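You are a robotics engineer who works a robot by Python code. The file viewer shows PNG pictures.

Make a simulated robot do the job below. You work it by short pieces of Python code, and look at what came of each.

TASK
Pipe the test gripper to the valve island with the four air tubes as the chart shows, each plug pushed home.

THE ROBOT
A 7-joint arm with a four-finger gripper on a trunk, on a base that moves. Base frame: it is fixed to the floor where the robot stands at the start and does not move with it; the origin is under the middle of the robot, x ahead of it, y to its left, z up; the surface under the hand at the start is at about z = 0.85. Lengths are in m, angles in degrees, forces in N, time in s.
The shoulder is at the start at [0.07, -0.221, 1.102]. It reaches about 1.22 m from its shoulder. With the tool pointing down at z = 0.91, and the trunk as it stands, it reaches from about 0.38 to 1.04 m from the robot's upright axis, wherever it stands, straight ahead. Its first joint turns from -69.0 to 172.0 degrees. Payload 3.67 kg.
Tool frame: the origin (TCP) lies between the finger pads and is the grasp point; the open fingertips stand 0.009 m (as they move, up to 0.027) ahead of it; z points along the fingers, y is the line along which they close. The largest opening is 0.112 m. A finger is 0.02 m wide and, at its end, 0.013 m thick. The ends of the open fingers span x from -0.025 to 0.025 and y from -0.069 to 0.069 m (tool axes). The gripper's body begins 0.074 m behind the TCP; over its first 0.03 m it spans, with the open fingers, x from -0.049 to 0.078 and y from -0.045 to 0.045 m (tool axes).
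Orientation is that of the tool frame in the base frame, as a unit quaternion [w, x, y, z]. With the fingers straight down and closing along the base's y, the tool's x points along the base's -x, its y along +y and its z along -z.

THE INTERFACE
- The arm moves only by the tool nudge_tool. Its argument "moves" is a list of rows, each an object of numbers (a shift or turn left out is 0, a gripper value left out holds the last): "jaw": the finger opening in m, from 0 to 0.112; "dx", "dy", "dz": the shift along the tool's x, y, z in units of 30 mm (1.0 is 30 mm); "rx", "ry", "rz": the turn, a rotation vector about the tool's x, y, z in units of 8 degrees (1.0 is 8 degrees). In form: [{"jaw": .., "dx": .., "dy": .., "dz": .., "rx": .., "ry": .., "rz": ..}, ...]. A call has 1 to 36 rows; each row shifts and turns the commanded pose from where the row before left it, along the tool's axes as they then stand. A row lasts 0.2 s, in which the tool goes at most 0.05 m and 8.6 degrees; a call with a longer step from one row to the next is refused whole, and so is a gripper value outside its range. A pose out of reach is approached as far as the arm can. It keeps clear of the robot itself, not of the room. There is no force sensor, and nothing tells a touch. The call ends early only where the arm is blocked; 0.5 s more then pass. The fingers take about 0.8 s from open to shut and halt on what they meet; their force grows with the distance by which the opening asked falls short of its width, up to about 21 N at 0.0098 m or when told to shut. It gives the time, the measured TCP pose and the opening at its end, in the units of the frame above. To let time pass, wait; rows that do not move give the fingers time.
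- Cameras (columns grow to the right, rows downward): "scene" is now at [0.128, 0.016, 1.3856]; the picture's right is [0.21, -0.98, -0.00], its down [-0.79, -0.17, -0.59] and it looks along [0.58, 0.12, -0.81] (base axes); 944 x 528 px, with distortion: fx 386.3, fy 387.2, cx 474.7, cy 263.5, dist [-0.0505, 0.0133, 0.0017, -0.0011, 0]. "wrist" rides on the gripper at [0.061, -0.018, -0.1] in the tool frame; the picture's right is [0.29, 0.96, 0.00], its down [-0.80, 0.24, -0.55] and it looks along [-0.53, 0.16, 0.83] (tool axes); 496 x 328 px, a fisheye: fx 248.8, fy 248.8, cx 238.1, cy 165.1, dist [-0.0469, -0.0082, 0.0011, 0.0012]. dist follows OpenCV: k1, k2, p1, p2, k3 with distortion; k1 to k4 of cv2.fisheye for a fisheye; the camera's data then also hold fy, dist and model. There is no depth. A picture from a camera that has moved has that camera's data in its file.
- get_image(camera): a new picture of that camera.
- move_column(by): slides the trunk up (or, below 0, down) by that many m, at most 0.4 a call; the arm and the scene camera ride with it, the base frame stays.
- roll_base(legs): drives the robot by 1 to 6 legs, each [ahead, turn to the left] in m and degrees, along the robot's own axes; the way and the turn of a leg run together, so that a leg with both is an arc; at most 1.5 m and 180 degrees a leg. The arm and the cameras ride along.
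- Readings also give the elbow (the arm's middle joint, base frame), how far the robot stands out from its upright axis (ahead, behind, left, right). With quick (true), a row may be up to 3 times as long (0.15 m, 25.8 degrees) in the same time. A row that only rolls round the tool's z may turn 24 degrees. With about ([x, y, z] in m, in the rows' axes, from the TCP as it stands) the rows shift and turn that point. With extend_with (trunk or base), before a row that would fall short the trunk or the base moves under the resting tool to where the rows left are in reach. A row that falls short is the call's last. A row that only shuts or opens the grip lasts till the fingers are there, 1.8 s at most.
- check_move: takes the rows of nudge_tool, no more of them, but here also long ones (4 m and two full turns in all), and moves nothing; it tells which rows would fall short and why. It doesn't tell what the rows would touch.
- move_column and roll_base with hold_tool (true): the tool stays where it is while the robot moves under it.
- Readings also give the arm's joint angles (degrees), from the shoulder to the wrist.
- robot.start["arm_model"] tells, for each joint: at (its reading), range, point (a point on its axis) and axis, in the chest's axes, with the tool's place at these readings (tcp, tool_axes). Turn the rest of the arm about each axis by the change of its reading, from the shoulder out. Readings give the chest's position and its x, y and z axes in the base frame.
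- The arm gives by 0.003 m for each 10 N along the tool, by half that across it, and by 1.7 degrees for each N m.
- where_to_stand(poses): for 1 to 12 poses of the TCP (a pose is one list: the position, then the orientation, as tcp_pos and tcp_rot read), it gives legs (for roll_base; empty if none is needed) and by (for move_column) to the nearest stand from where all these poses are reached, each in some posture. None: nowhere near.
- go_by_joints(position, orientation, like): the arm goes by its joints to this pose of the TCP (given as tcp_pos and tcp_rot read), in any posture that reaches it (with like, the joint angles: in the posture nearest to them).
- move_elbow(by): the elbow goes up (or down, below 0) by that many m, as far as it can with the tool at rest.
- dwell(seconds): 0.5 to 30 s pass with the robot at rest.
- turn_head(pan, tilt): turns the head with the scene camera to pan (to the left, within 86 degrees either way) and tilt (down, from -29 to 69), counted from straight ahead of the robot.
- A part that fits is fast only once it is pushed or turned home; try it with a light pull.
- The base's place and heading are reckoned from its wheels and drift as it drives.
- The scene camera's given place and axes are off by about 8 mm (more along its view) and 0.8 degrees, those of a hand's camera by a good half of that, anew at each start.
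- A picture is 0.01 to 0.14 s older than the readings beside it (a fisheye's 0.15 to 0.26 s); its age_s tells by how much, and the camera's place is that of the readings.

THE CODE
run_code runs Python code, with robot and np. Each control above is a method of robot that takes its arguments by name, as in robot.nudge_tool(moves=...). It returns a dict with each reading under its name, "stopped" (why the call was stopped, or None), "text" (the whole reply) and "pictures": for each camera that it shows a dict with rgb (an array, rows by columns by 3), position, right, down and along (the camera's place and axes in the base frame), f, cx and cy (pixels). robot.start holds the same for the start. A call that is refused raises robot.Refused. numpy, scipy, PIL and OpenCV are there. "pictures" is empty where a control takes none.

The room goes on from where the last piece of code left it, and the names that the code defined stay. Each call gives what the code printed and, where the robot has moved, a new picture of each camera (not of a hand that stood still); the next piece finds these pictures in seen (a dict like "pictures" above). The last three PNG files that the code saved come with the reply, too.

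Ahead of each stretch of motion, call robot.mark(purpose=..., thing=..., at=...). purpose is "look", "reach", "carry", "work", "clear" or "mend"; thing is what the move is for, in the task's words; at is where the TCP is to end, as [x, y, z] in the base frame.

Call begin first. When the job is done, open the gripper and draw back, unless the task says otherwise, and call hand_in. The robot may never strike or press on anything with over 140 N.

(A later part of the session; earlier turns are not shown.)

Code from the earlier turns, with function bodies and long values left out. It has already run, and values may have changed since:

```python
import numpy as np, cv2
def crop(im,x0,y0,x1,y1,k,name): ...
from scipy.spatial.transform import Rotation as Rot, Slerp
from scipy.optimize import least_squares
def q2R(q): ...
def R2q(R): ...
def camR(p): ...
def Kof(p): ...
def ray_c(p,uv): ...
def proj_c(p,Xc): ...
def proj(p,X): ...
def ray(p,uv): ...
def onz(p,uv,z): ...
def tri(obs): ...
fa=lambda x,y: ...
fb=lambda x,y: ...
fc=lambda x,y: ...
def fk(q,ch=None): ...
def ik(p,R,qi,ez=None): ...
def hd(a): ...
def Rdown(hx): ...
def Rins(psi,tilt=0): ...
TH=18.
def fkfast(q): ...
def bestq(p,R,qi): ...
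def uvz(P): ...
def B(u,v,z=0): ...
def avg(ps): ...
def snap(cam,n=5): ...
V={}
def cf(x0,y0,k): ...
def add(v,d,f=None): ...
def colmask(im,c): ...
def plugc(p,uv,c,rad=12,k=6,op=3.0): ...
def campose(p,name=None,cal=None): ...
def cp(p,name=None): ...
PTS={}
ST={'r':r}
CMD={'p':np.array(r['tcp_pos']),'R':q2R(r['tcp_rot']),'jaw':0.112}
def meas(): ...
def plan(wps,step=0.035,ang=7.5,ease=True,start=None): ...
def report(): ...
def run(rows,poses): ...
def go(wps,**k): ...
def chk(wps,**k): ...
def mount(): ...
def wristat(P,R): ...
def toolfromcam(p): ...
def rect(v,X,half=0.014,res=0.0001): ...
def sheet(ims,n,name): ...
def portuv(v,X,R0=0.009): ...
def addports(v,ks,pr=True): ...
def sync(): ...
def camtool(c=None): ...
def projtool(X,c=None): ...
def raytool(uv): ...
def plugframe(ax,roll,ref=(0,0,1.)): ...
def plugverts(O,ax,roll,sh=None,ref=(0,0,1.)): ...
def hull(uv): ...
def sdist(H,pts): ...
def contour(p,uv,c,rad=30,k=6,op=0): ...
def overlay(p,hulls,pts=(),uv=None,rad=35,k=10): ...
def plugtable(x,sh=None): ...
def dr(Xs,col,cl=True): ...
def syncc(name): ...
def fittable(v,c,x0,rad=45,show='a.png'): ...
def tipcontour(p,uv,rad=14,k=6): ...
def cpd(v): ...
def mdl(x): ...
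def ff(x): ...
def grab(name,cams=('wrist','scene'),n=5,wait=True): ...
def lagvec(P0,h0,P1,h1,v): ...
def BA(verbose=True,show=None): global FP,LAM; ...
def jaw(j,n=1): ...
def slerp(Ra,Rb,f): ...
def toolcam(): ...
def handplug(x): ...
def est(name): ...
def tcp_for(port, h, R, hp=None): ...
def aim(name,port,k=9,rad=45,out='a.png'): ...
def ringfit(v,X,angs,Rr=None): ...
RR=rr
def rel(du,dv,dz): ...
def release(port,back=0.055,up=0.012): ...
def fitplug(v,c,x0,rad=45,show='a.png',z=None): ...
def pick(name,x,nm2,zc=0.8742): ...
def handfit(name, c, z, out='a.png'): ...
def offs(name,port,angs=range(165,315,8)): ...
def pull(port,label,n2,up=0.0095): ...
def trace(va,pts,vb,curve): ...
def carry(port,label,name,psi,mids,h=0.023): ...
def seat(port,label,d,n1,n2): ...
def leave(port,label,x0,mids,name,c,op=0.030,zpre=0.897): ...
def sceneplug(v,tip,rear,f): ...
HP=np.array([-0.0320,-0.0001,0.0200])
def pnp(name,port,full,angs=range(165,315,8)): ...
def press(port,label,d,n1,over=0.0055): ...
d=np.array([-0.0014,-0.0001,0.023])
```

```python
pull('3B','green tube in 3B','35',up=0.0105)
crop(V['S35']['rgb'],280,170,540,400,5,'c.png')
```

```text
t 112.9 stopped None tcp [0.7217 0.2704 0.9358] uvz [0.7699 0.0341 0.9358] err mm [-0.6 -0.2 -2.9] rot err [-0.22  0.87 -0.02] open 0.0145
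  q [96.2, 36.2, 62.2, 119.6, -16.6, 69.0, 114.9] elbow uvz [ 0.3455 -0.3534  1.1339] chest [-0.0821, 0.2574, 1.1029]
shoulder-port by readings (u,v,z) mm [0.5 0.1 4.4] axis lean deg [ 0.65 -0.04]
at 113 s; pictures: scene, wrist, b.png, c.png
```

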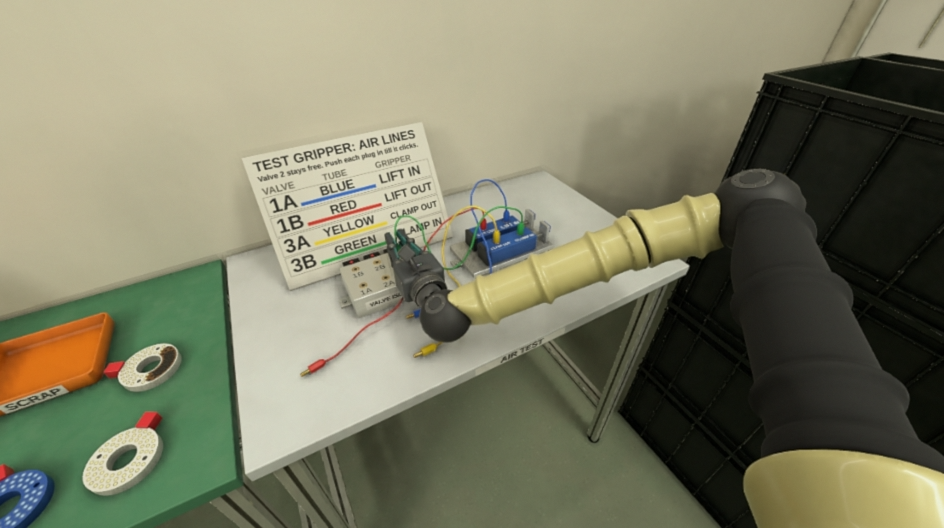

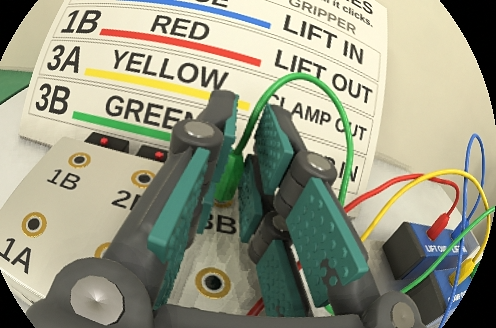

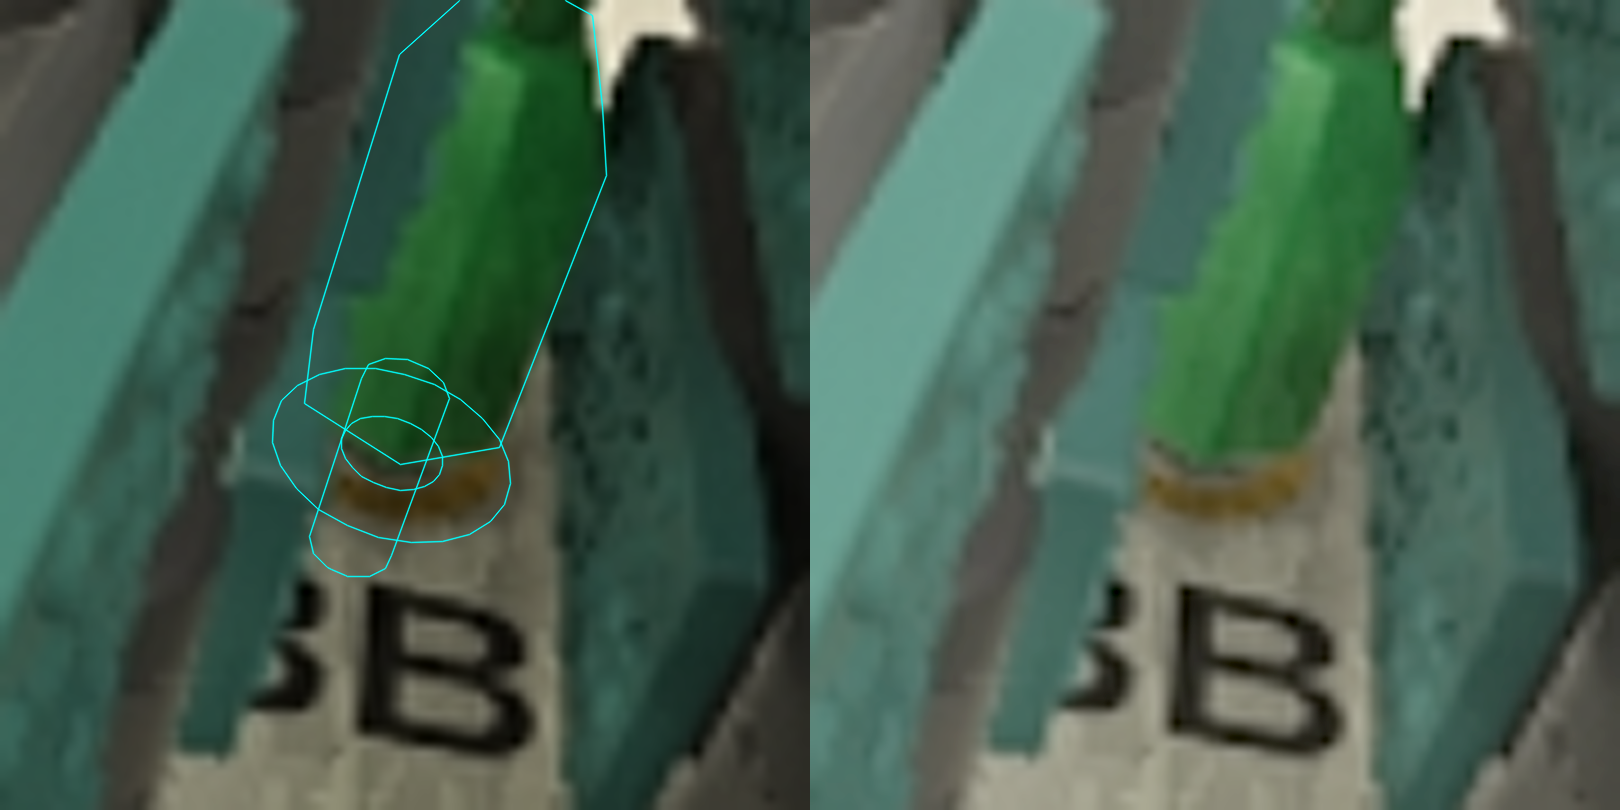

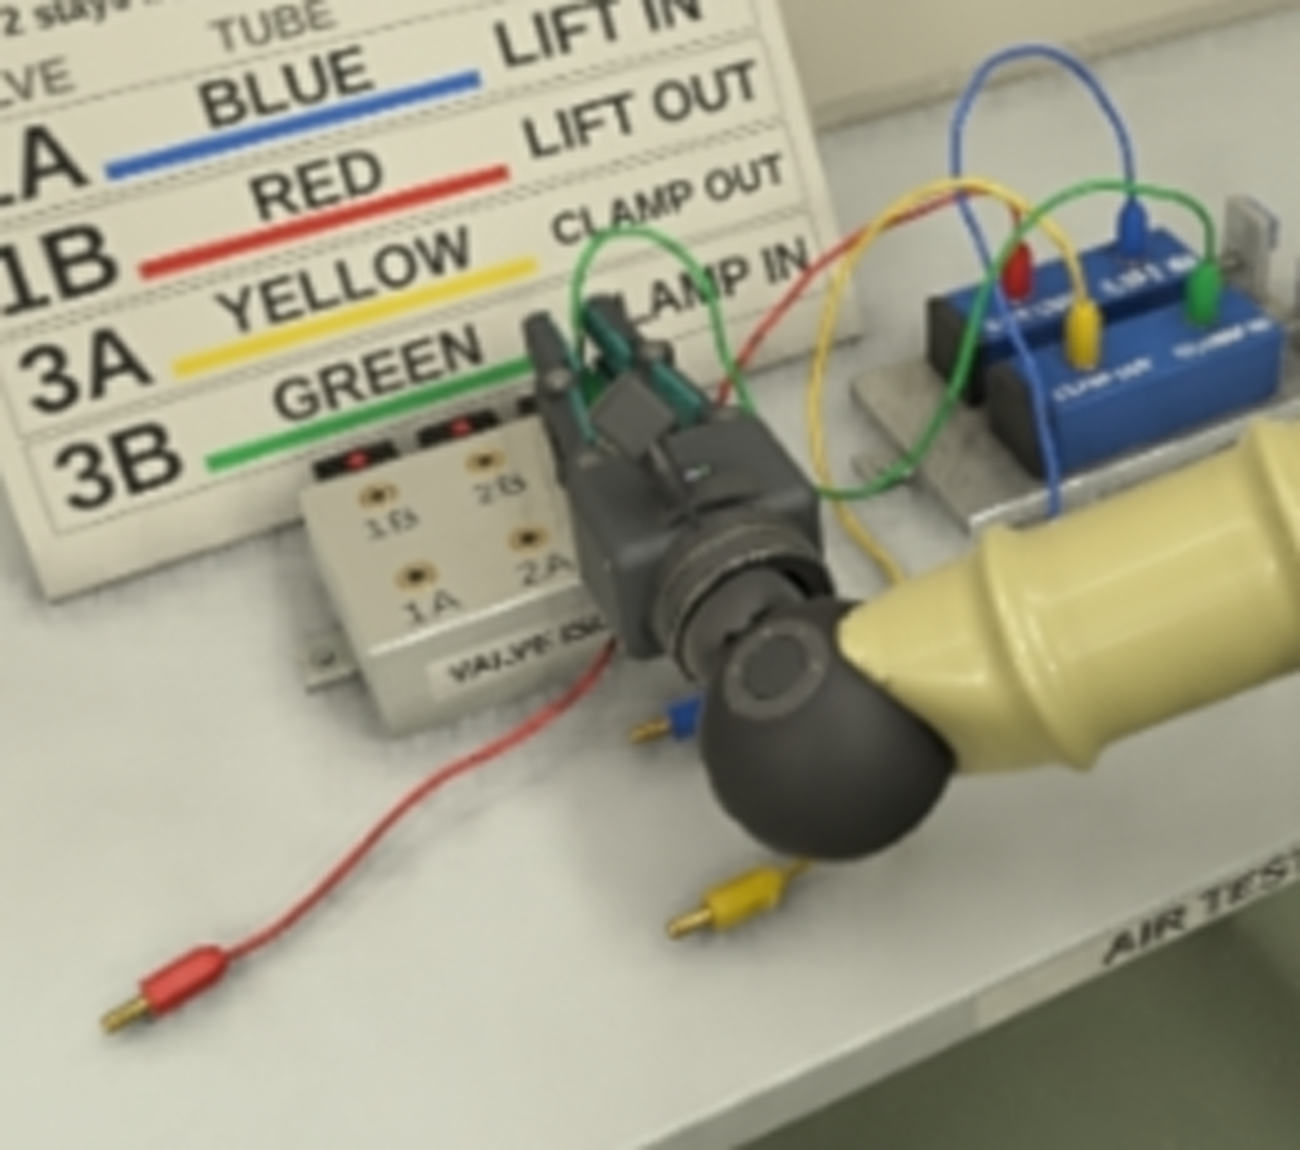

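```python
robot.mark(purpose='mend',thing='green tube, lift plug clear of 3B to press it again',at=list(tcp_for('3B',0.020,CMD['R'])))
go([(rel(0,0,0.0165),CMD['R'])],step=0.007,ease=False); grab('36'); aim('36','3B'); d=offs('36','3B'); d2=pnp('36','3B',['3A','1A','1B'])
crop(V['W36']['rgb'],150,200,400,328,6,'b.png'); crop(V['W34']['rgb'],150,200,400,328,6,'c.png')
```

```text
t 114.4 stopped None tcp [0.7221 0.2707 0.954 ] uvz [0.7704 0.0343 0.954 ] err mm [-0.2  0.1 -1.2] rot err [-0.2   0.21 -0.1 ] open 0.0145
  q [97.5, 36.4, 62.8, 120.1, -15.4, 68.8, 114.2] elbow uvz [ 0.3443 -0.3576  1.1444] chest [-0.0826, 0.2573, 1.1031]
shoulder-port by readings (u,v,z) mm [ 1.2  0.5 22.4] axis lean deg [0.27 0.04]
shoulder - ring by camera [ 0.85  0.06 23.07] by readings [ 1.19  0.52 22.42] n 19 res 0.05
3A ring [0.34 1.04 0.  ] r 7.97 34 hole [0.39 0.92 0.  ]
1A ring [0.55 1.49 0.  ] r 8.07 36 hole [0.66 1.57 0.  ]
1B ring [1.06 1.45 0.  ] r 8.2 36 hole [1.27 1.53 0.  ]
3B ring [0.54 0.79 0.  ] 19
pnp shoulder-port [ 1.3  -0.06 22.54] [ 0.0002 -0.0009 -0.0005 -0.0019  0.      0.0017] [ 0.4  0.1  0.1 -0.1 -0.1  0.4 -0.4 -0.4]
at 115 s; pictures: scene, wrist, a.png, b.png, c.png
```

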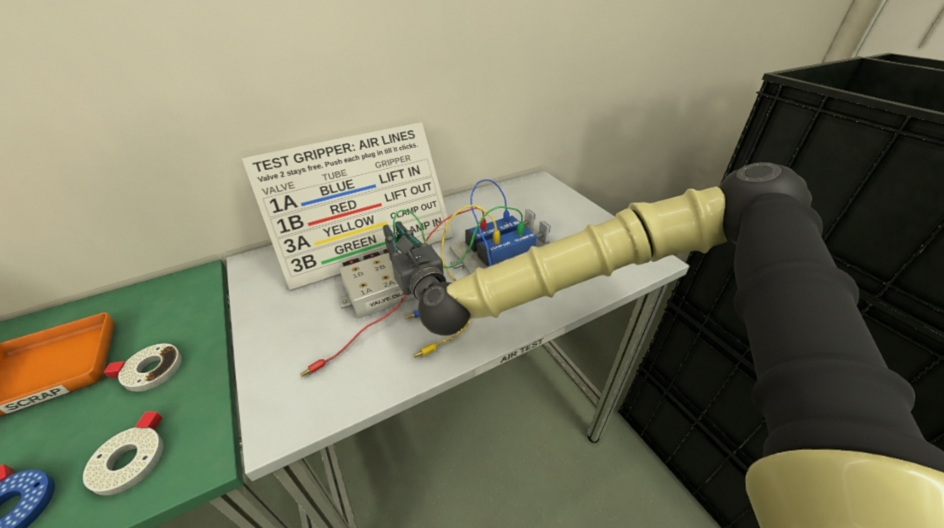

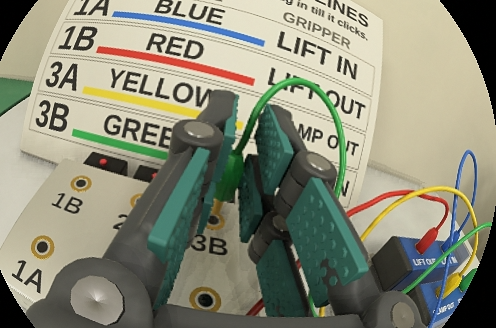

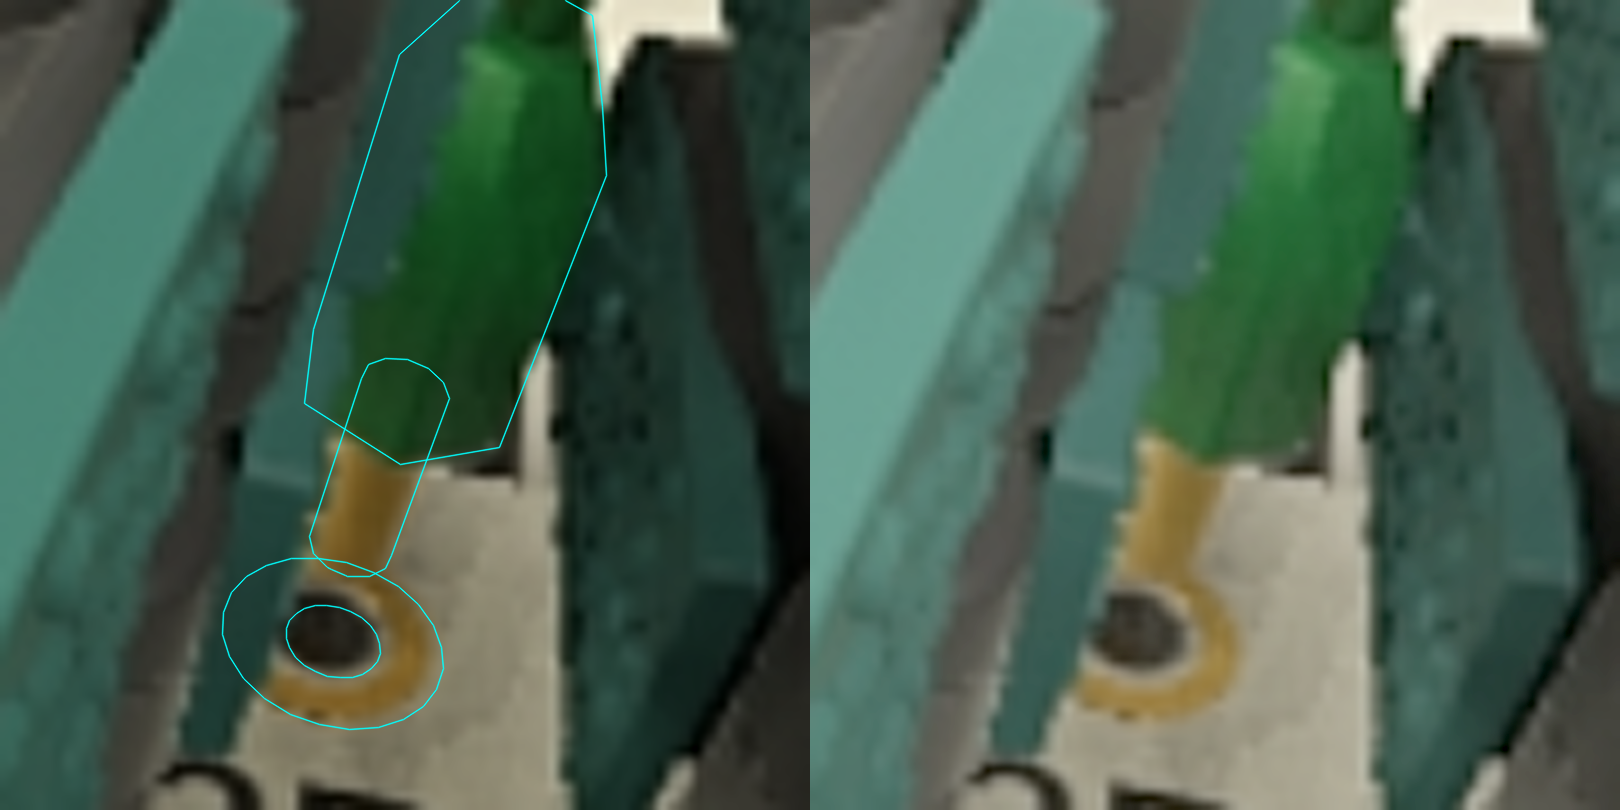

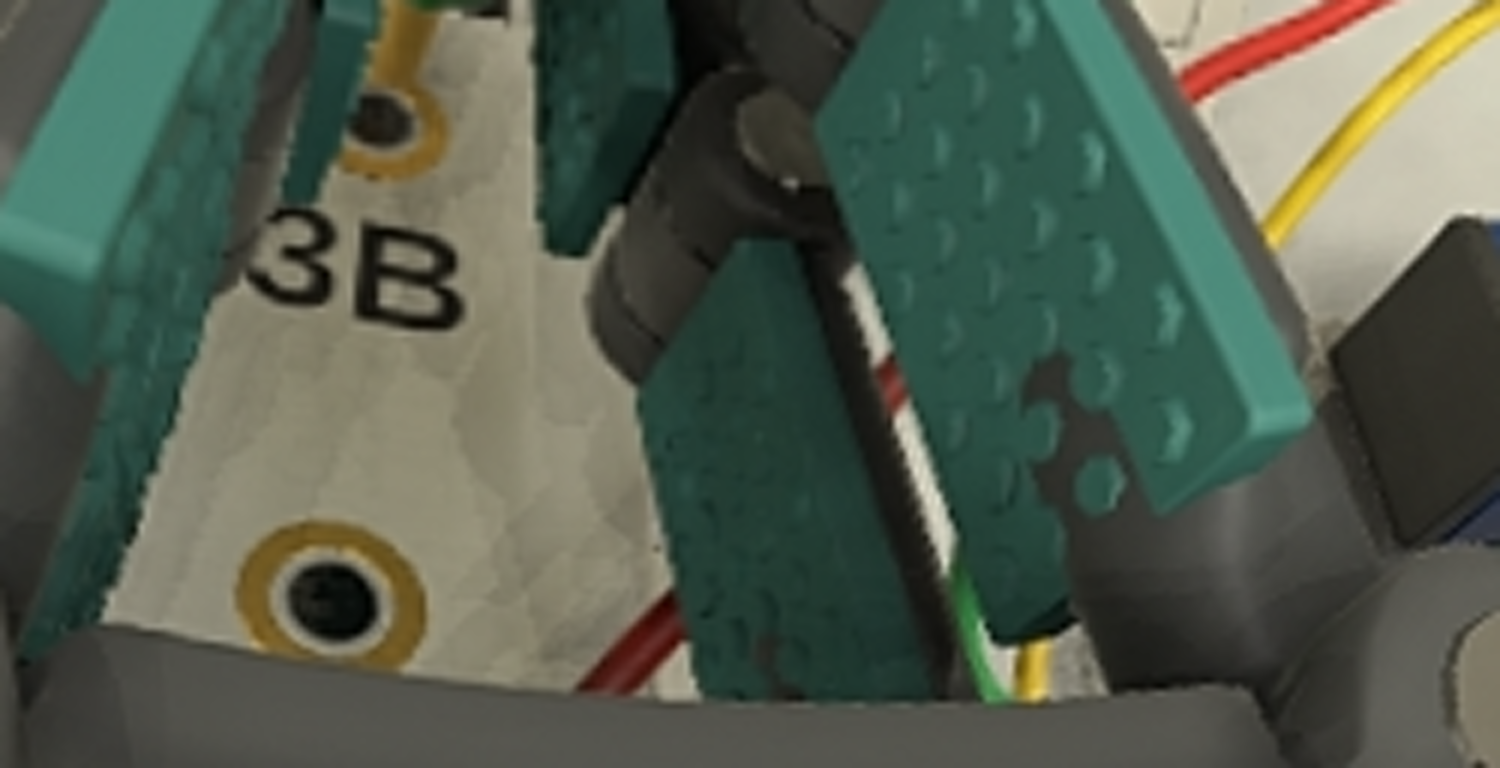

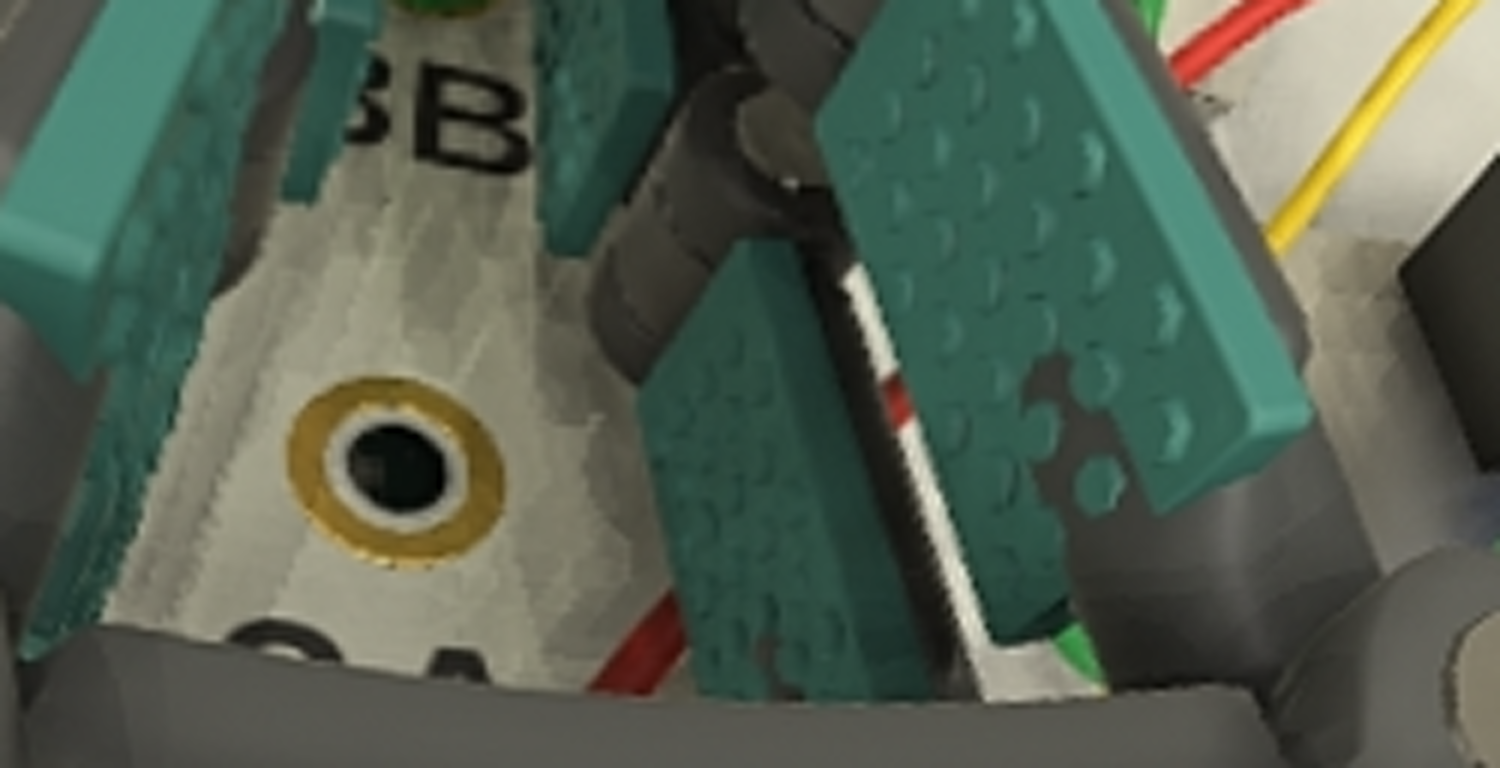

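```python
def tilt(a):
    R=CMD['R']; R2=R@Rot.from_euler('y',-a,degrees=True).as_matrix(); return CMD['p']+R@HP-R2@HP,R2
p1,R1=tilt(0.9); print('lean',np.degrees(uvz(R1[:,0])[0][:2]),'tool z',R1[:,2])
assert R1[2,2]<CMD['R'][2,2]
robot.mark(purpose='mend',thing='green tube, press plug home again in 3B',at=list(tcp_for('3B',0,R1)))
go([(p1+B(-0.0004,0,-0.003),R1),(p1+B(-0.0004,0,-0.0226-0.0065),R1)],step=0.0045,ease=False); grab('37'); aim('37','3B')
```

```text
lean [ 0.9 -0. ] tool z [ 0.9509  0.309  -0.0157]
t 116.4 stopped None tcp [0.7211 0.2696 0.9322] uvz [0.7691 0.0336 0.9322] err mm [-1.3 -1.1  5.7] rot err [-0.11 -0.51 -0.26] open 0.0145
  q [95.6, 36.0, 62.2, 119.3, -17.3, 69.3, 114.9] elbow uvz [ 0.3467 -0.3532  1.1306] chest [-0.0824, 0.2571, 1.1038]
shoulder-port by readings (u,v,z) mm [-0.1  0.4  1. ] axis lean deg [0.3  0.21]
at 117 s; pictures: scene, wrist, a.png
```

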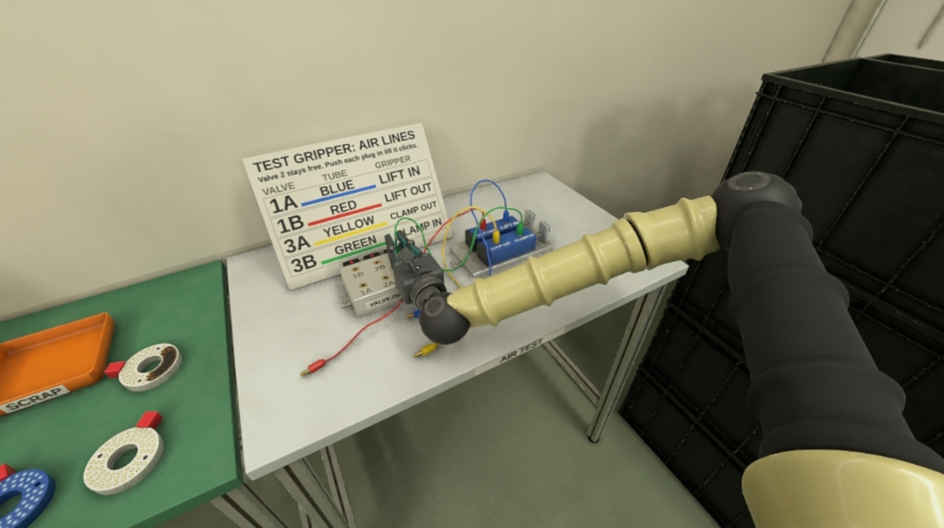

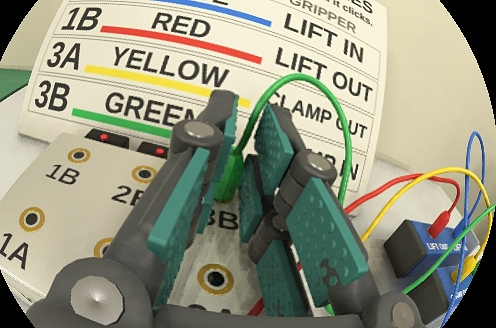

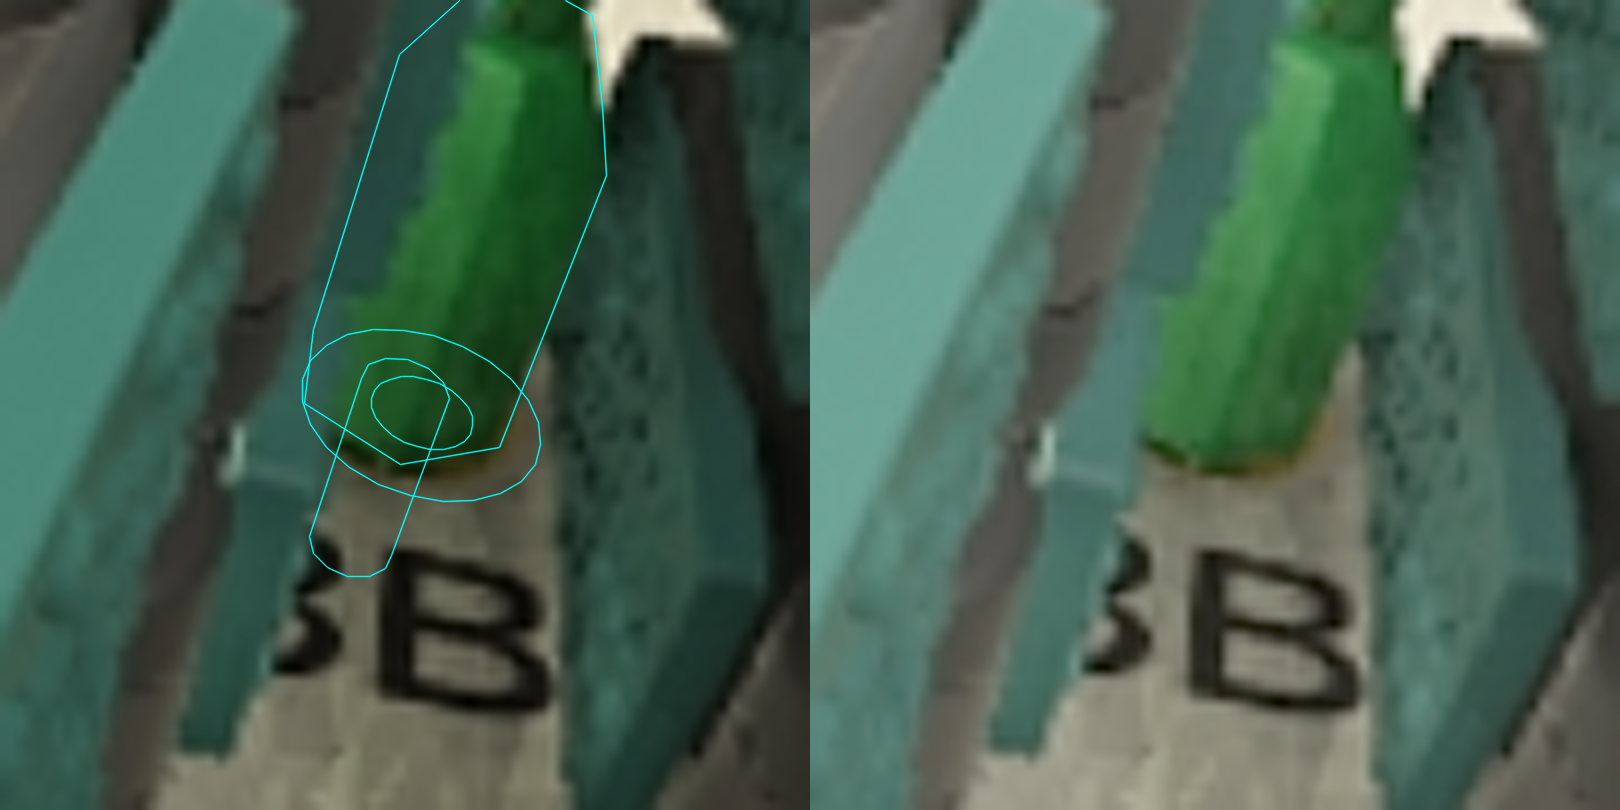

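```python
pull('3B','green tube in 3B','38',up=0.0100)
```

```text
t 117.8 stopped None tcp [0.7214 0.2705 0.9321] uvz [0.7697 0.0343 0.9321] err mm [-1.  -0.2 -4.4] rot err [-0.42  0.43 -0.26] open 0.0145
  q [96.2, 36.0, 62.2, 119.5, -15.8, 68.8, 114.4] elbow uvz [ 0.3474 -0.3558  1.1353] chest [-0.0823, 0.2557, 1.1045]
shoulder-port by readings (u,v,z) mm [0.6 1.3 1. ] axis lean deg [1.56 0.16]
at 118 s; pictures: scene, wrist, b.png
```

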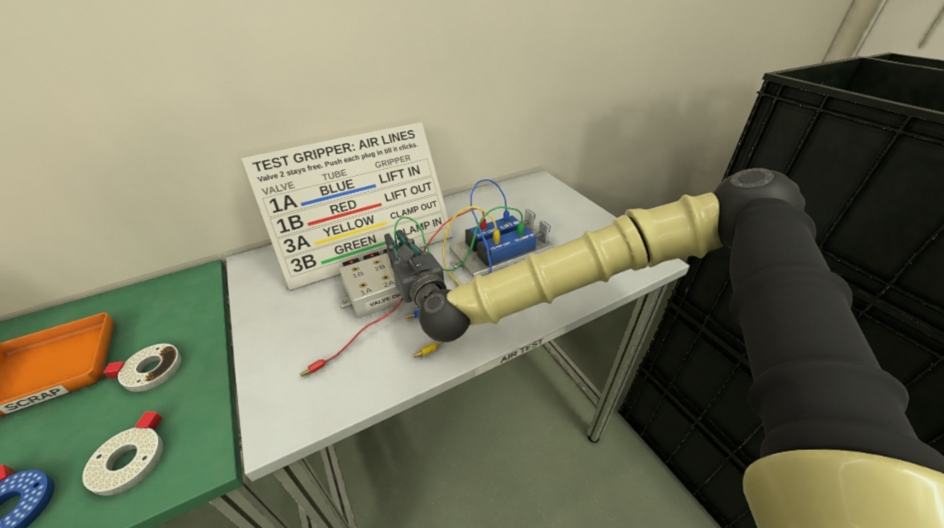

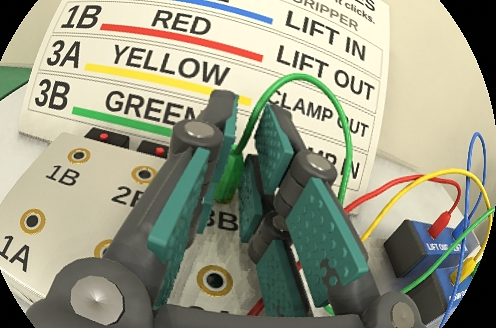

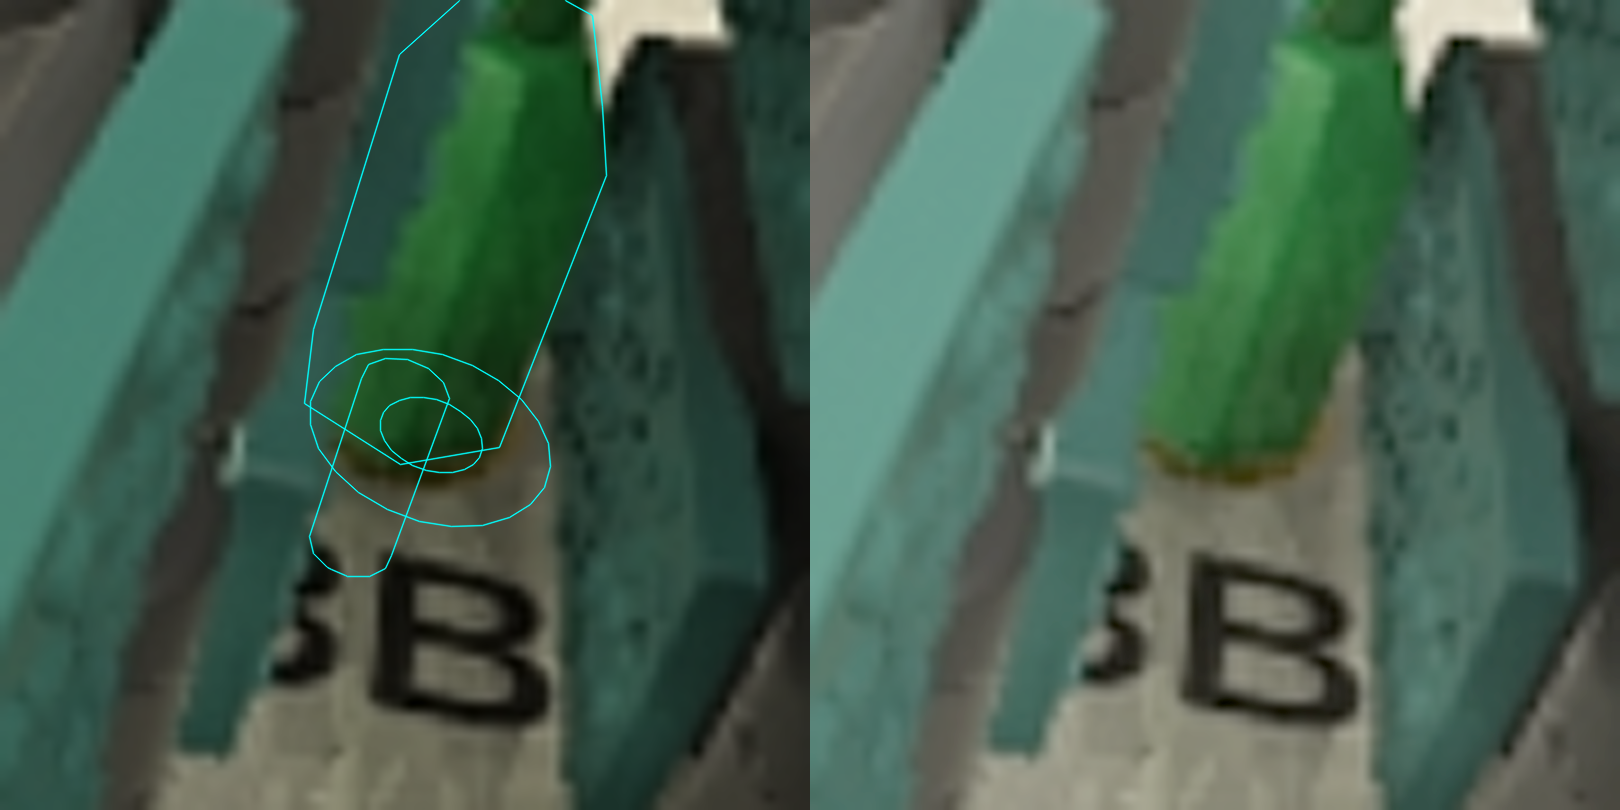

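```python
pull('3B','green tube in 3B','39',up=0.0022)
```

```text
t 118.9 stopped None tcp [0.7221 0.2708 0.9342] uvz [0.7704 0.0344 0.9342] err mm [-0.3  0.1 -4.5] rot err [-0.4   0.84 -0.01] open 0.0145
  q [96.5, 36.1, 62.3, 119.7, -15.1, 68.6, 114.2] elbow uvz [ 0.3442 -0.3544  1.135 ] chest [-0.082, 0.2556, 1.1047]
shoulder-port by readings (u,v,z) mm [0.8 1.4 2.7] axis lean deg [1.71 0.17]
at 119 s; pictures: scene, wrist, b.png
```

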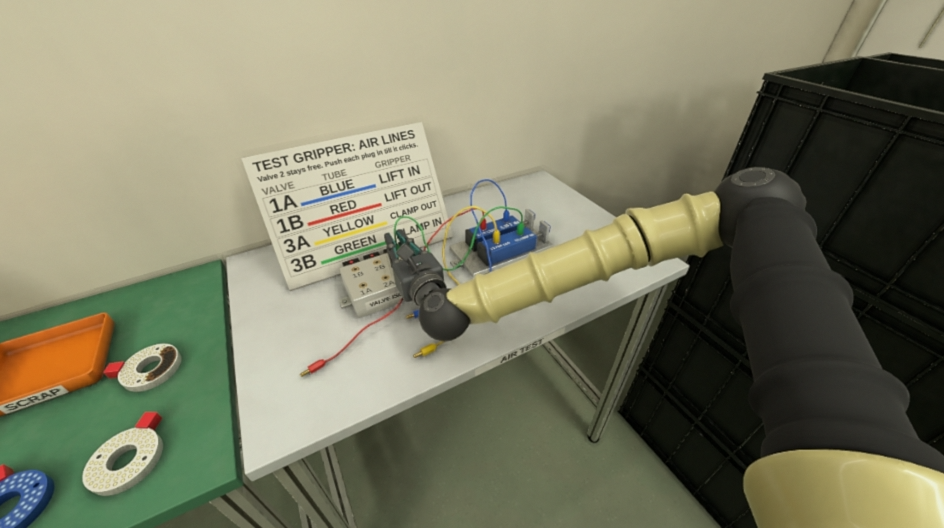

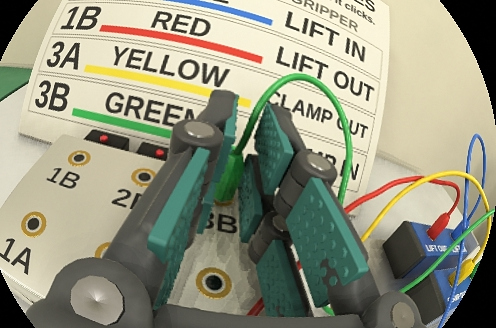

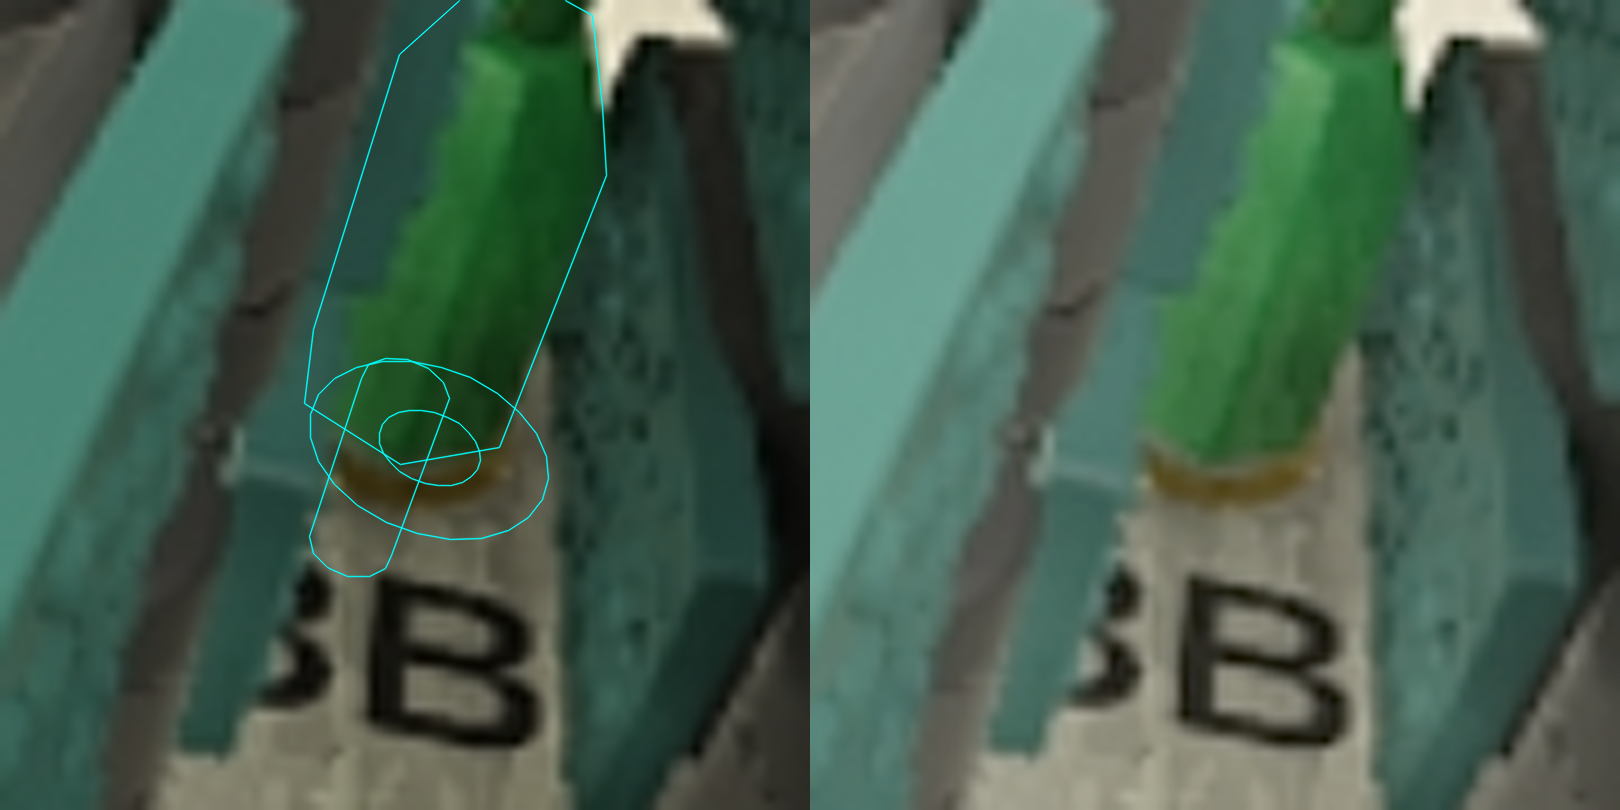

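```python
def gray(p):
    g=p['f32'].mean(2); g=(g-cv2.GaussianBlur(g,(0,0),6))/(cv2.GaussianBlur(g,(0,0),12)+10); return np.clip(128+g*250,0,255).astype(np.uint8)
def scenedelta(a,b):
    pa,pb=V['S'+a],V['S'+b]; ga,gb=gray(pa),gray(pb); m=np.zeros(ga.shape,np.uint8)
    cv2.fillPoly(m,[np.array([(10,320),(215,262),(235,480),(10,520)])],255); m2=m*0; cv2.fillPoly(m2,[np.array([(245,160),(420,125),(435,190),(270,225)])],255)
    m3=m*0; cv2.fillPoly(m3,[np.array([(650,400),(735,390),(735,520),(690,480)])],255); cv2.fillPoly(m3,[np.array([(765,75),(860,58),(860,140),(745,140)])],255)
    p=cp(pa); X=[];U=[]
    for mm,kind in((m,0),(m2,1),(m3,2)):
        f0=cv2.goodFeaturesToTrack(ga,120,0.03,6,mask=mm); f1,st,er=cv2.calcOpticalFlowPyrLK(ga,gb,f0,None,winSize=(17,17),maxLevel=1,criteria=(3,40,0.001)); ok=st.ravel()==1; f0=f0[ok,0];f1=f1[ok,0]; d=ray(p,f0)
        if kind==0: P=onz(p,f0,0.865)
        elif kind==1: P=p['position']+d*((0.90-p['position']@hd(TH))/(d@hd(TH)))[:,None]
        else: P=p['position']+d*((-0.66-p['position']@hd(TH+90))/(d@hd(TH+90)))[:,None]
        X.append(P);U.append(f1)
    X=np.vstack(X);U=np.vstack(U);Rc=camR(p)
    o=least_squares(lambda x:(proj_c(p,(X-p['position']-x[:3])@(cv2.Rodrigues(x[3:])[0]@Rc))-U).ravel(),np.zeros(6),loss='cauchy',f_scale=0.1,x_scale=.001)
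    return o.x[:3]*1000,np.degrees(o.x[3:])
for lab,seq in [('red LO',['9','10','11','12','13']),('blue LI',['17','18','19','20']),('yellow CO',['23','24','25']),('green CI',['28','29','30']),('3B 1',['33','34','35','36']),('3B 2',['36','37','38','39'])]:
    print(lab)
    for b in seq[1:]:
        t,w=scenedelta(seq[0],b); print('  ',b,'t mm',t.round(2),'rot deg',w.round(3),'cmd z',V['S'+b]['cmd']['p'][2].round(4),'tcp z',V['S'+b]['tcp'][0][2])
```

```text
red LO
   10 t mm [-0.46 -0.24  0.03] rot deg [ 0.008 -0.024  0.002] cmd z 0.9371 tcp z 0.9391
   11 t mm [-1.37 -0.21  0.15] rot deg [ 0.004 -0.067 -0.002] cmd z 0.9221 tcp z 0.9268
   12 t mm [ 0.82 -0.47  0.05] rot deg [ 0.015  0.047 -0.005] cmd z 0.9326 tcp z 0.9275
   13 t mm [ 0.01 -0.17  0.06] rot deg [0.003 0.002 0.001] cmd z 0.9416 tcp z 0.9426
blue LI
   18 t mm [-1.33  0.24  0.18] rot deg [-0.013 -0.063  0.009] cmd z 0.9225 tcp z 0.9285
   19 t mm [ 1.14 -0.13 -0.21] rot deg [0.009 0.053 0.003] cmd z 0.932 tcp z 0.9299
   20 t mm [-0.09 -0.11 -0.03] rot deg [ 0.004 -0.007 -0.001] cmd z 0.941 tcp z 0.9411
yellow CO
   24 t mm [-0.83 -0.56  0.15] rot deg [ 0.019 -0.038 -0.001] cmd z 0.9272 tcp z 0.9319
   25 t mm [ 1.18 -0.49 -0.06] rot deg [ 0.02   0.061 -0.01 ] cmd z 0.9367 tcp z 0.9315
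green CI
   29 t mm [-1.11  0.55  0.18] rot deg [-0.03  -0.05  -0.001] cmd z 0.9235 tcp z 0.9306
   30 t mm [1.04 0.01 0.05] rot deg [-0.004  0.057 -0.001] cmd z 0.933 tcp z 0.9311
3B 1
   34 t mm [-1.23 -0.21 -0.02] rot deg [ 0.011 -0.066 -0.001] cmd z 0.9282 tcp z 0.9325
   35 t mm [ 0.88  0.27 -0.07] rot deg [-0.011  0.045 -0.002] cmd z 0.9387 tcp z 0.9361
   36 t mm [-0.03  0.01 -0.04] rot deg [ 0.001 -0.003  0.001] cmd z 0.9552 tcp z 0.9536
3B 2
   37 t mm [-1.72 -0.19  0.26] rot deg [ 0.003 -0.08  -0.003] cmd z 0.9265 tcp z 0.9322
   38 t mm [ 0.93 -0.17 -0.05] rot deg [ 0.005  0.052 -0.001] cmd z 0.9365 tcp z 0.9322
   39 t mm [ 1.08 -0.24  0.01] rot deg [ 0.008  0.058 -0.002] cmd z 0.9387 tcp z 0.9344
at 119 s; pictures: none, as the robot has not moved
```

```python
robot.mark(purpose='mend',thing='green tube, lift plug clear of 3B to press it again',at=list(tcp_for('3B',0.019,CMD['R'])))
def step(dz,name,ref,du=0,dv=0):
    rows,poses=plan([(rel(du,dv,dz),CMD['R'])],step=0.0045,ease=False); ST['r']=robot.nudge_tool(moves=rows); CMD.update(p=poses[-1][0],R=poses[-1][1]); grab(name)
    t,w=scenedelta(ref,name); P,R=est(name); print(name,'cmd z',CMD['p'][2].round(4),'tcp z',P[2].round(4),'shoulder-port',(uvz(P+R@HP-PTS[PORT])[0]*1000).round(1),'pitch',w[1].round(3),'roll',w[0].round(3),'lean',np.degrees(uvz(R[:,0])[0][:2]).round(2),ST['r']['stopped'])
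PORT='3B'
step(0.004,'40','36'); step(0.005,'41','36'); step(0.0055,'42','36'); aim('42','3B'); d=offs('42','3B')
```

```text
40 cmd z 0.9427 tcp z 0.944 shoulder-port [ 0.9  1.4 11.9] pitch -0.023 roll -0.002 lean [1.11 0.05] None
41 cmd z 0.9477 tcp z 0.9457 shoulder-port [ 0.9  0.7 13.5] pitch -0.005 roll -0.001 lean [1.28 0.1 ] None
42 cmd z 0.9532 tcp z 0.9527 shoulder-port [ 1.  -0.  20.5] pitch 0.001 roll -0.001 lean [1.21 0.14] None
shoulder-port by readings (u,v,z) mm [ 1.  -0.  20.5] axis lean deg [1.21 0.14]
shoulder - ring by camera [ 0.26 -0.71 20.62] by readings [ 1.02 -0.05 20.53] n 19 res 0.08
at 123 s; pictures: scene, wrist, a.png
```

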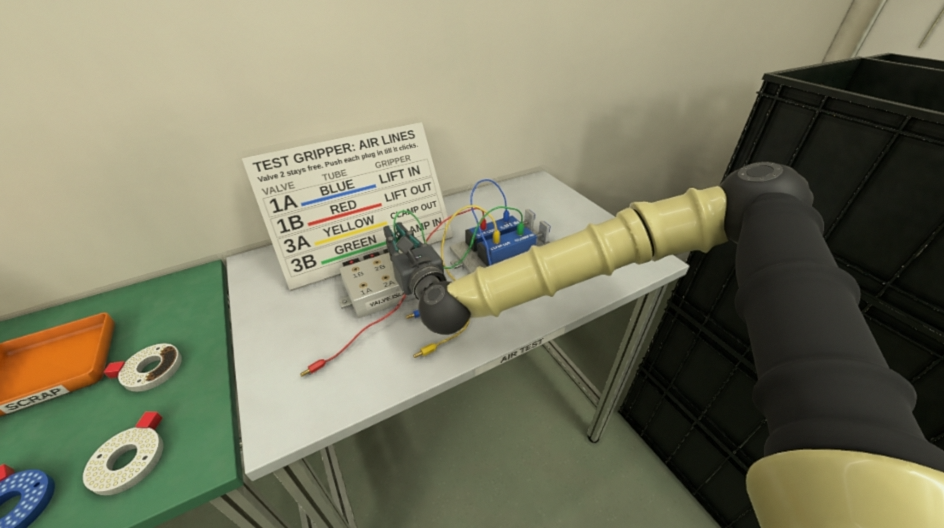

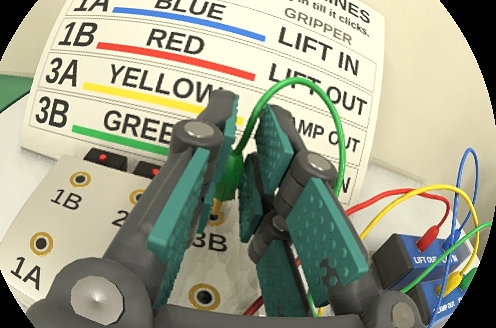

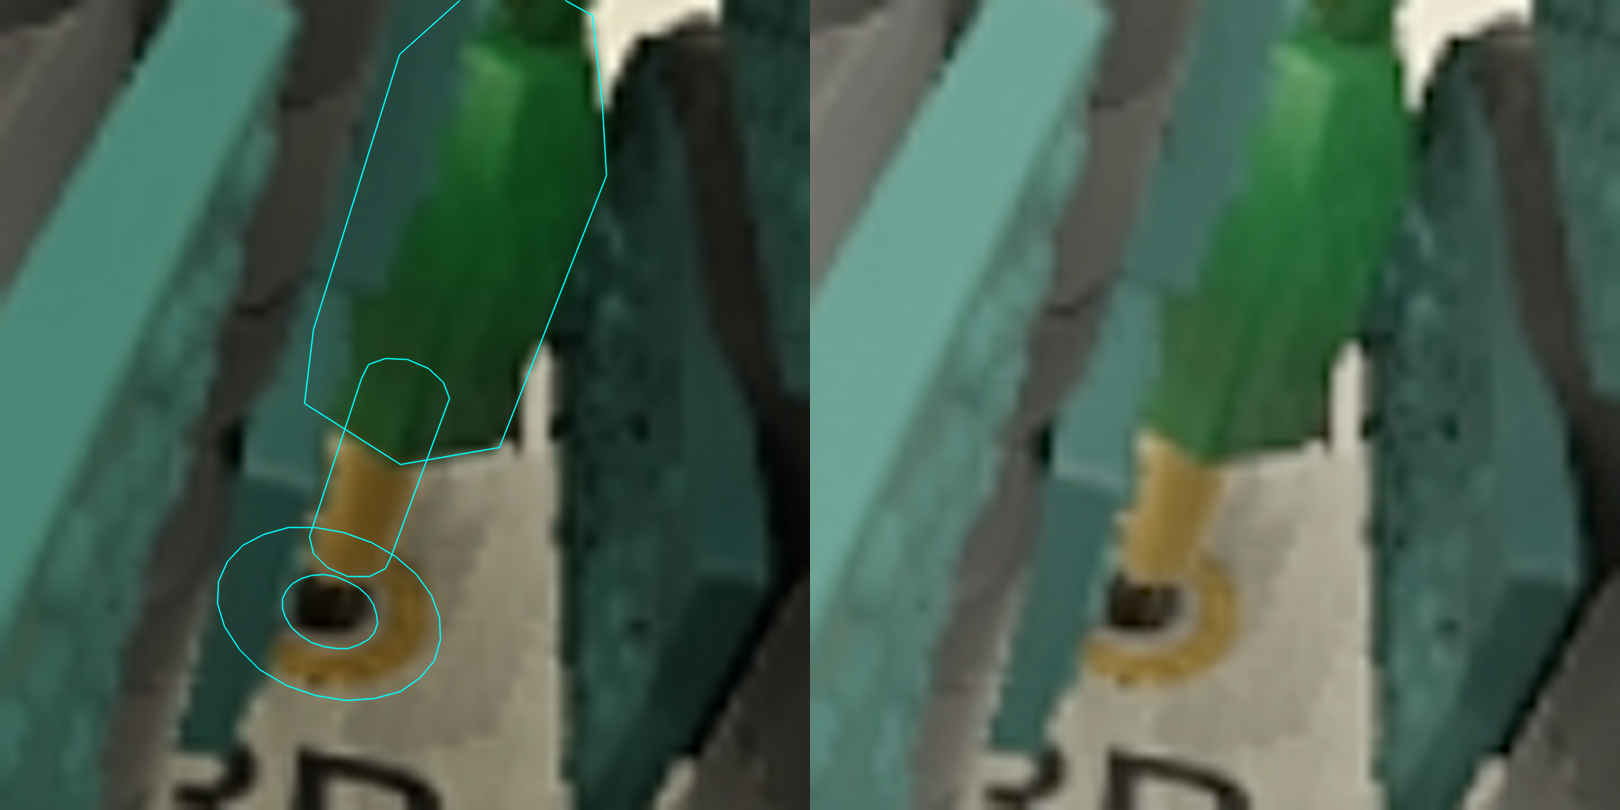

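```python
robot.mark(purpose='mend',thing='green tube, press plug home again in 3B',at=list(tcp_for('3B',0,CMD['R'])))
p1,R1=tilt(-0.5)
go([(p1+B(0,0.0003,-0.003),R1),(p1+B(0,0.0003,-0.0200-0.0050),R1)],step=0.0045,ease=False); grab('43'); aim('43','3B')
print('press pitch',scenedelta('42','43')[1].round(3))
pull('3B','green tube in 3B','44',up=0.0068); print('pull pitch',scenedelta('42','44')[1].round(3))
```

```text
t 124.4 stopped None tcp [0.7209 0.2699 0.9316] uvz [0.769  0.0339 0.9316] err mm [-1.1 -1.   3.6] rot err [ 0.32 -0.6  -0.1 ] open 0.0145
  q [95.2, 36.1, 62.3, 119.2, -18.3, 69.5, 115.3] elbow uvz [ 0.3443 -0.3564  1.1275] chest [-0.0831, 0.2567, 1.1036]
shoulder-port by readings (u,v,z) mm [-0.1  0.5  0.3] axis lean deg [-0.27 -0.07]
press pitch [ 0.004 -0.073  0.013]
t 125.4 stopped None tcp [0.7214 0.2699 0.932 ] uvz [0.7695 0.0338 0.932 ] err mm [-0.6 -1.  -2.8] rot err [ 0.19  0.21 -0.1 ] open 0.0145
  q [95.6, 36.2, 62.4, 119.4, -17.2, 69.0, 115.1] elbow uvz [ 0.3443 -0.3555  1.1287] chest [-0.0828, 0.2577, 1.1031]
shoulder-port by readings (u,v,z) mm [0.3 0.5 0.4] axis lean deg [ 0.67 -0.27]
pull pitch [-0.013  0.005  0.003]
at 126 s; pictures: scene, wrist, a.png, b.png
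```

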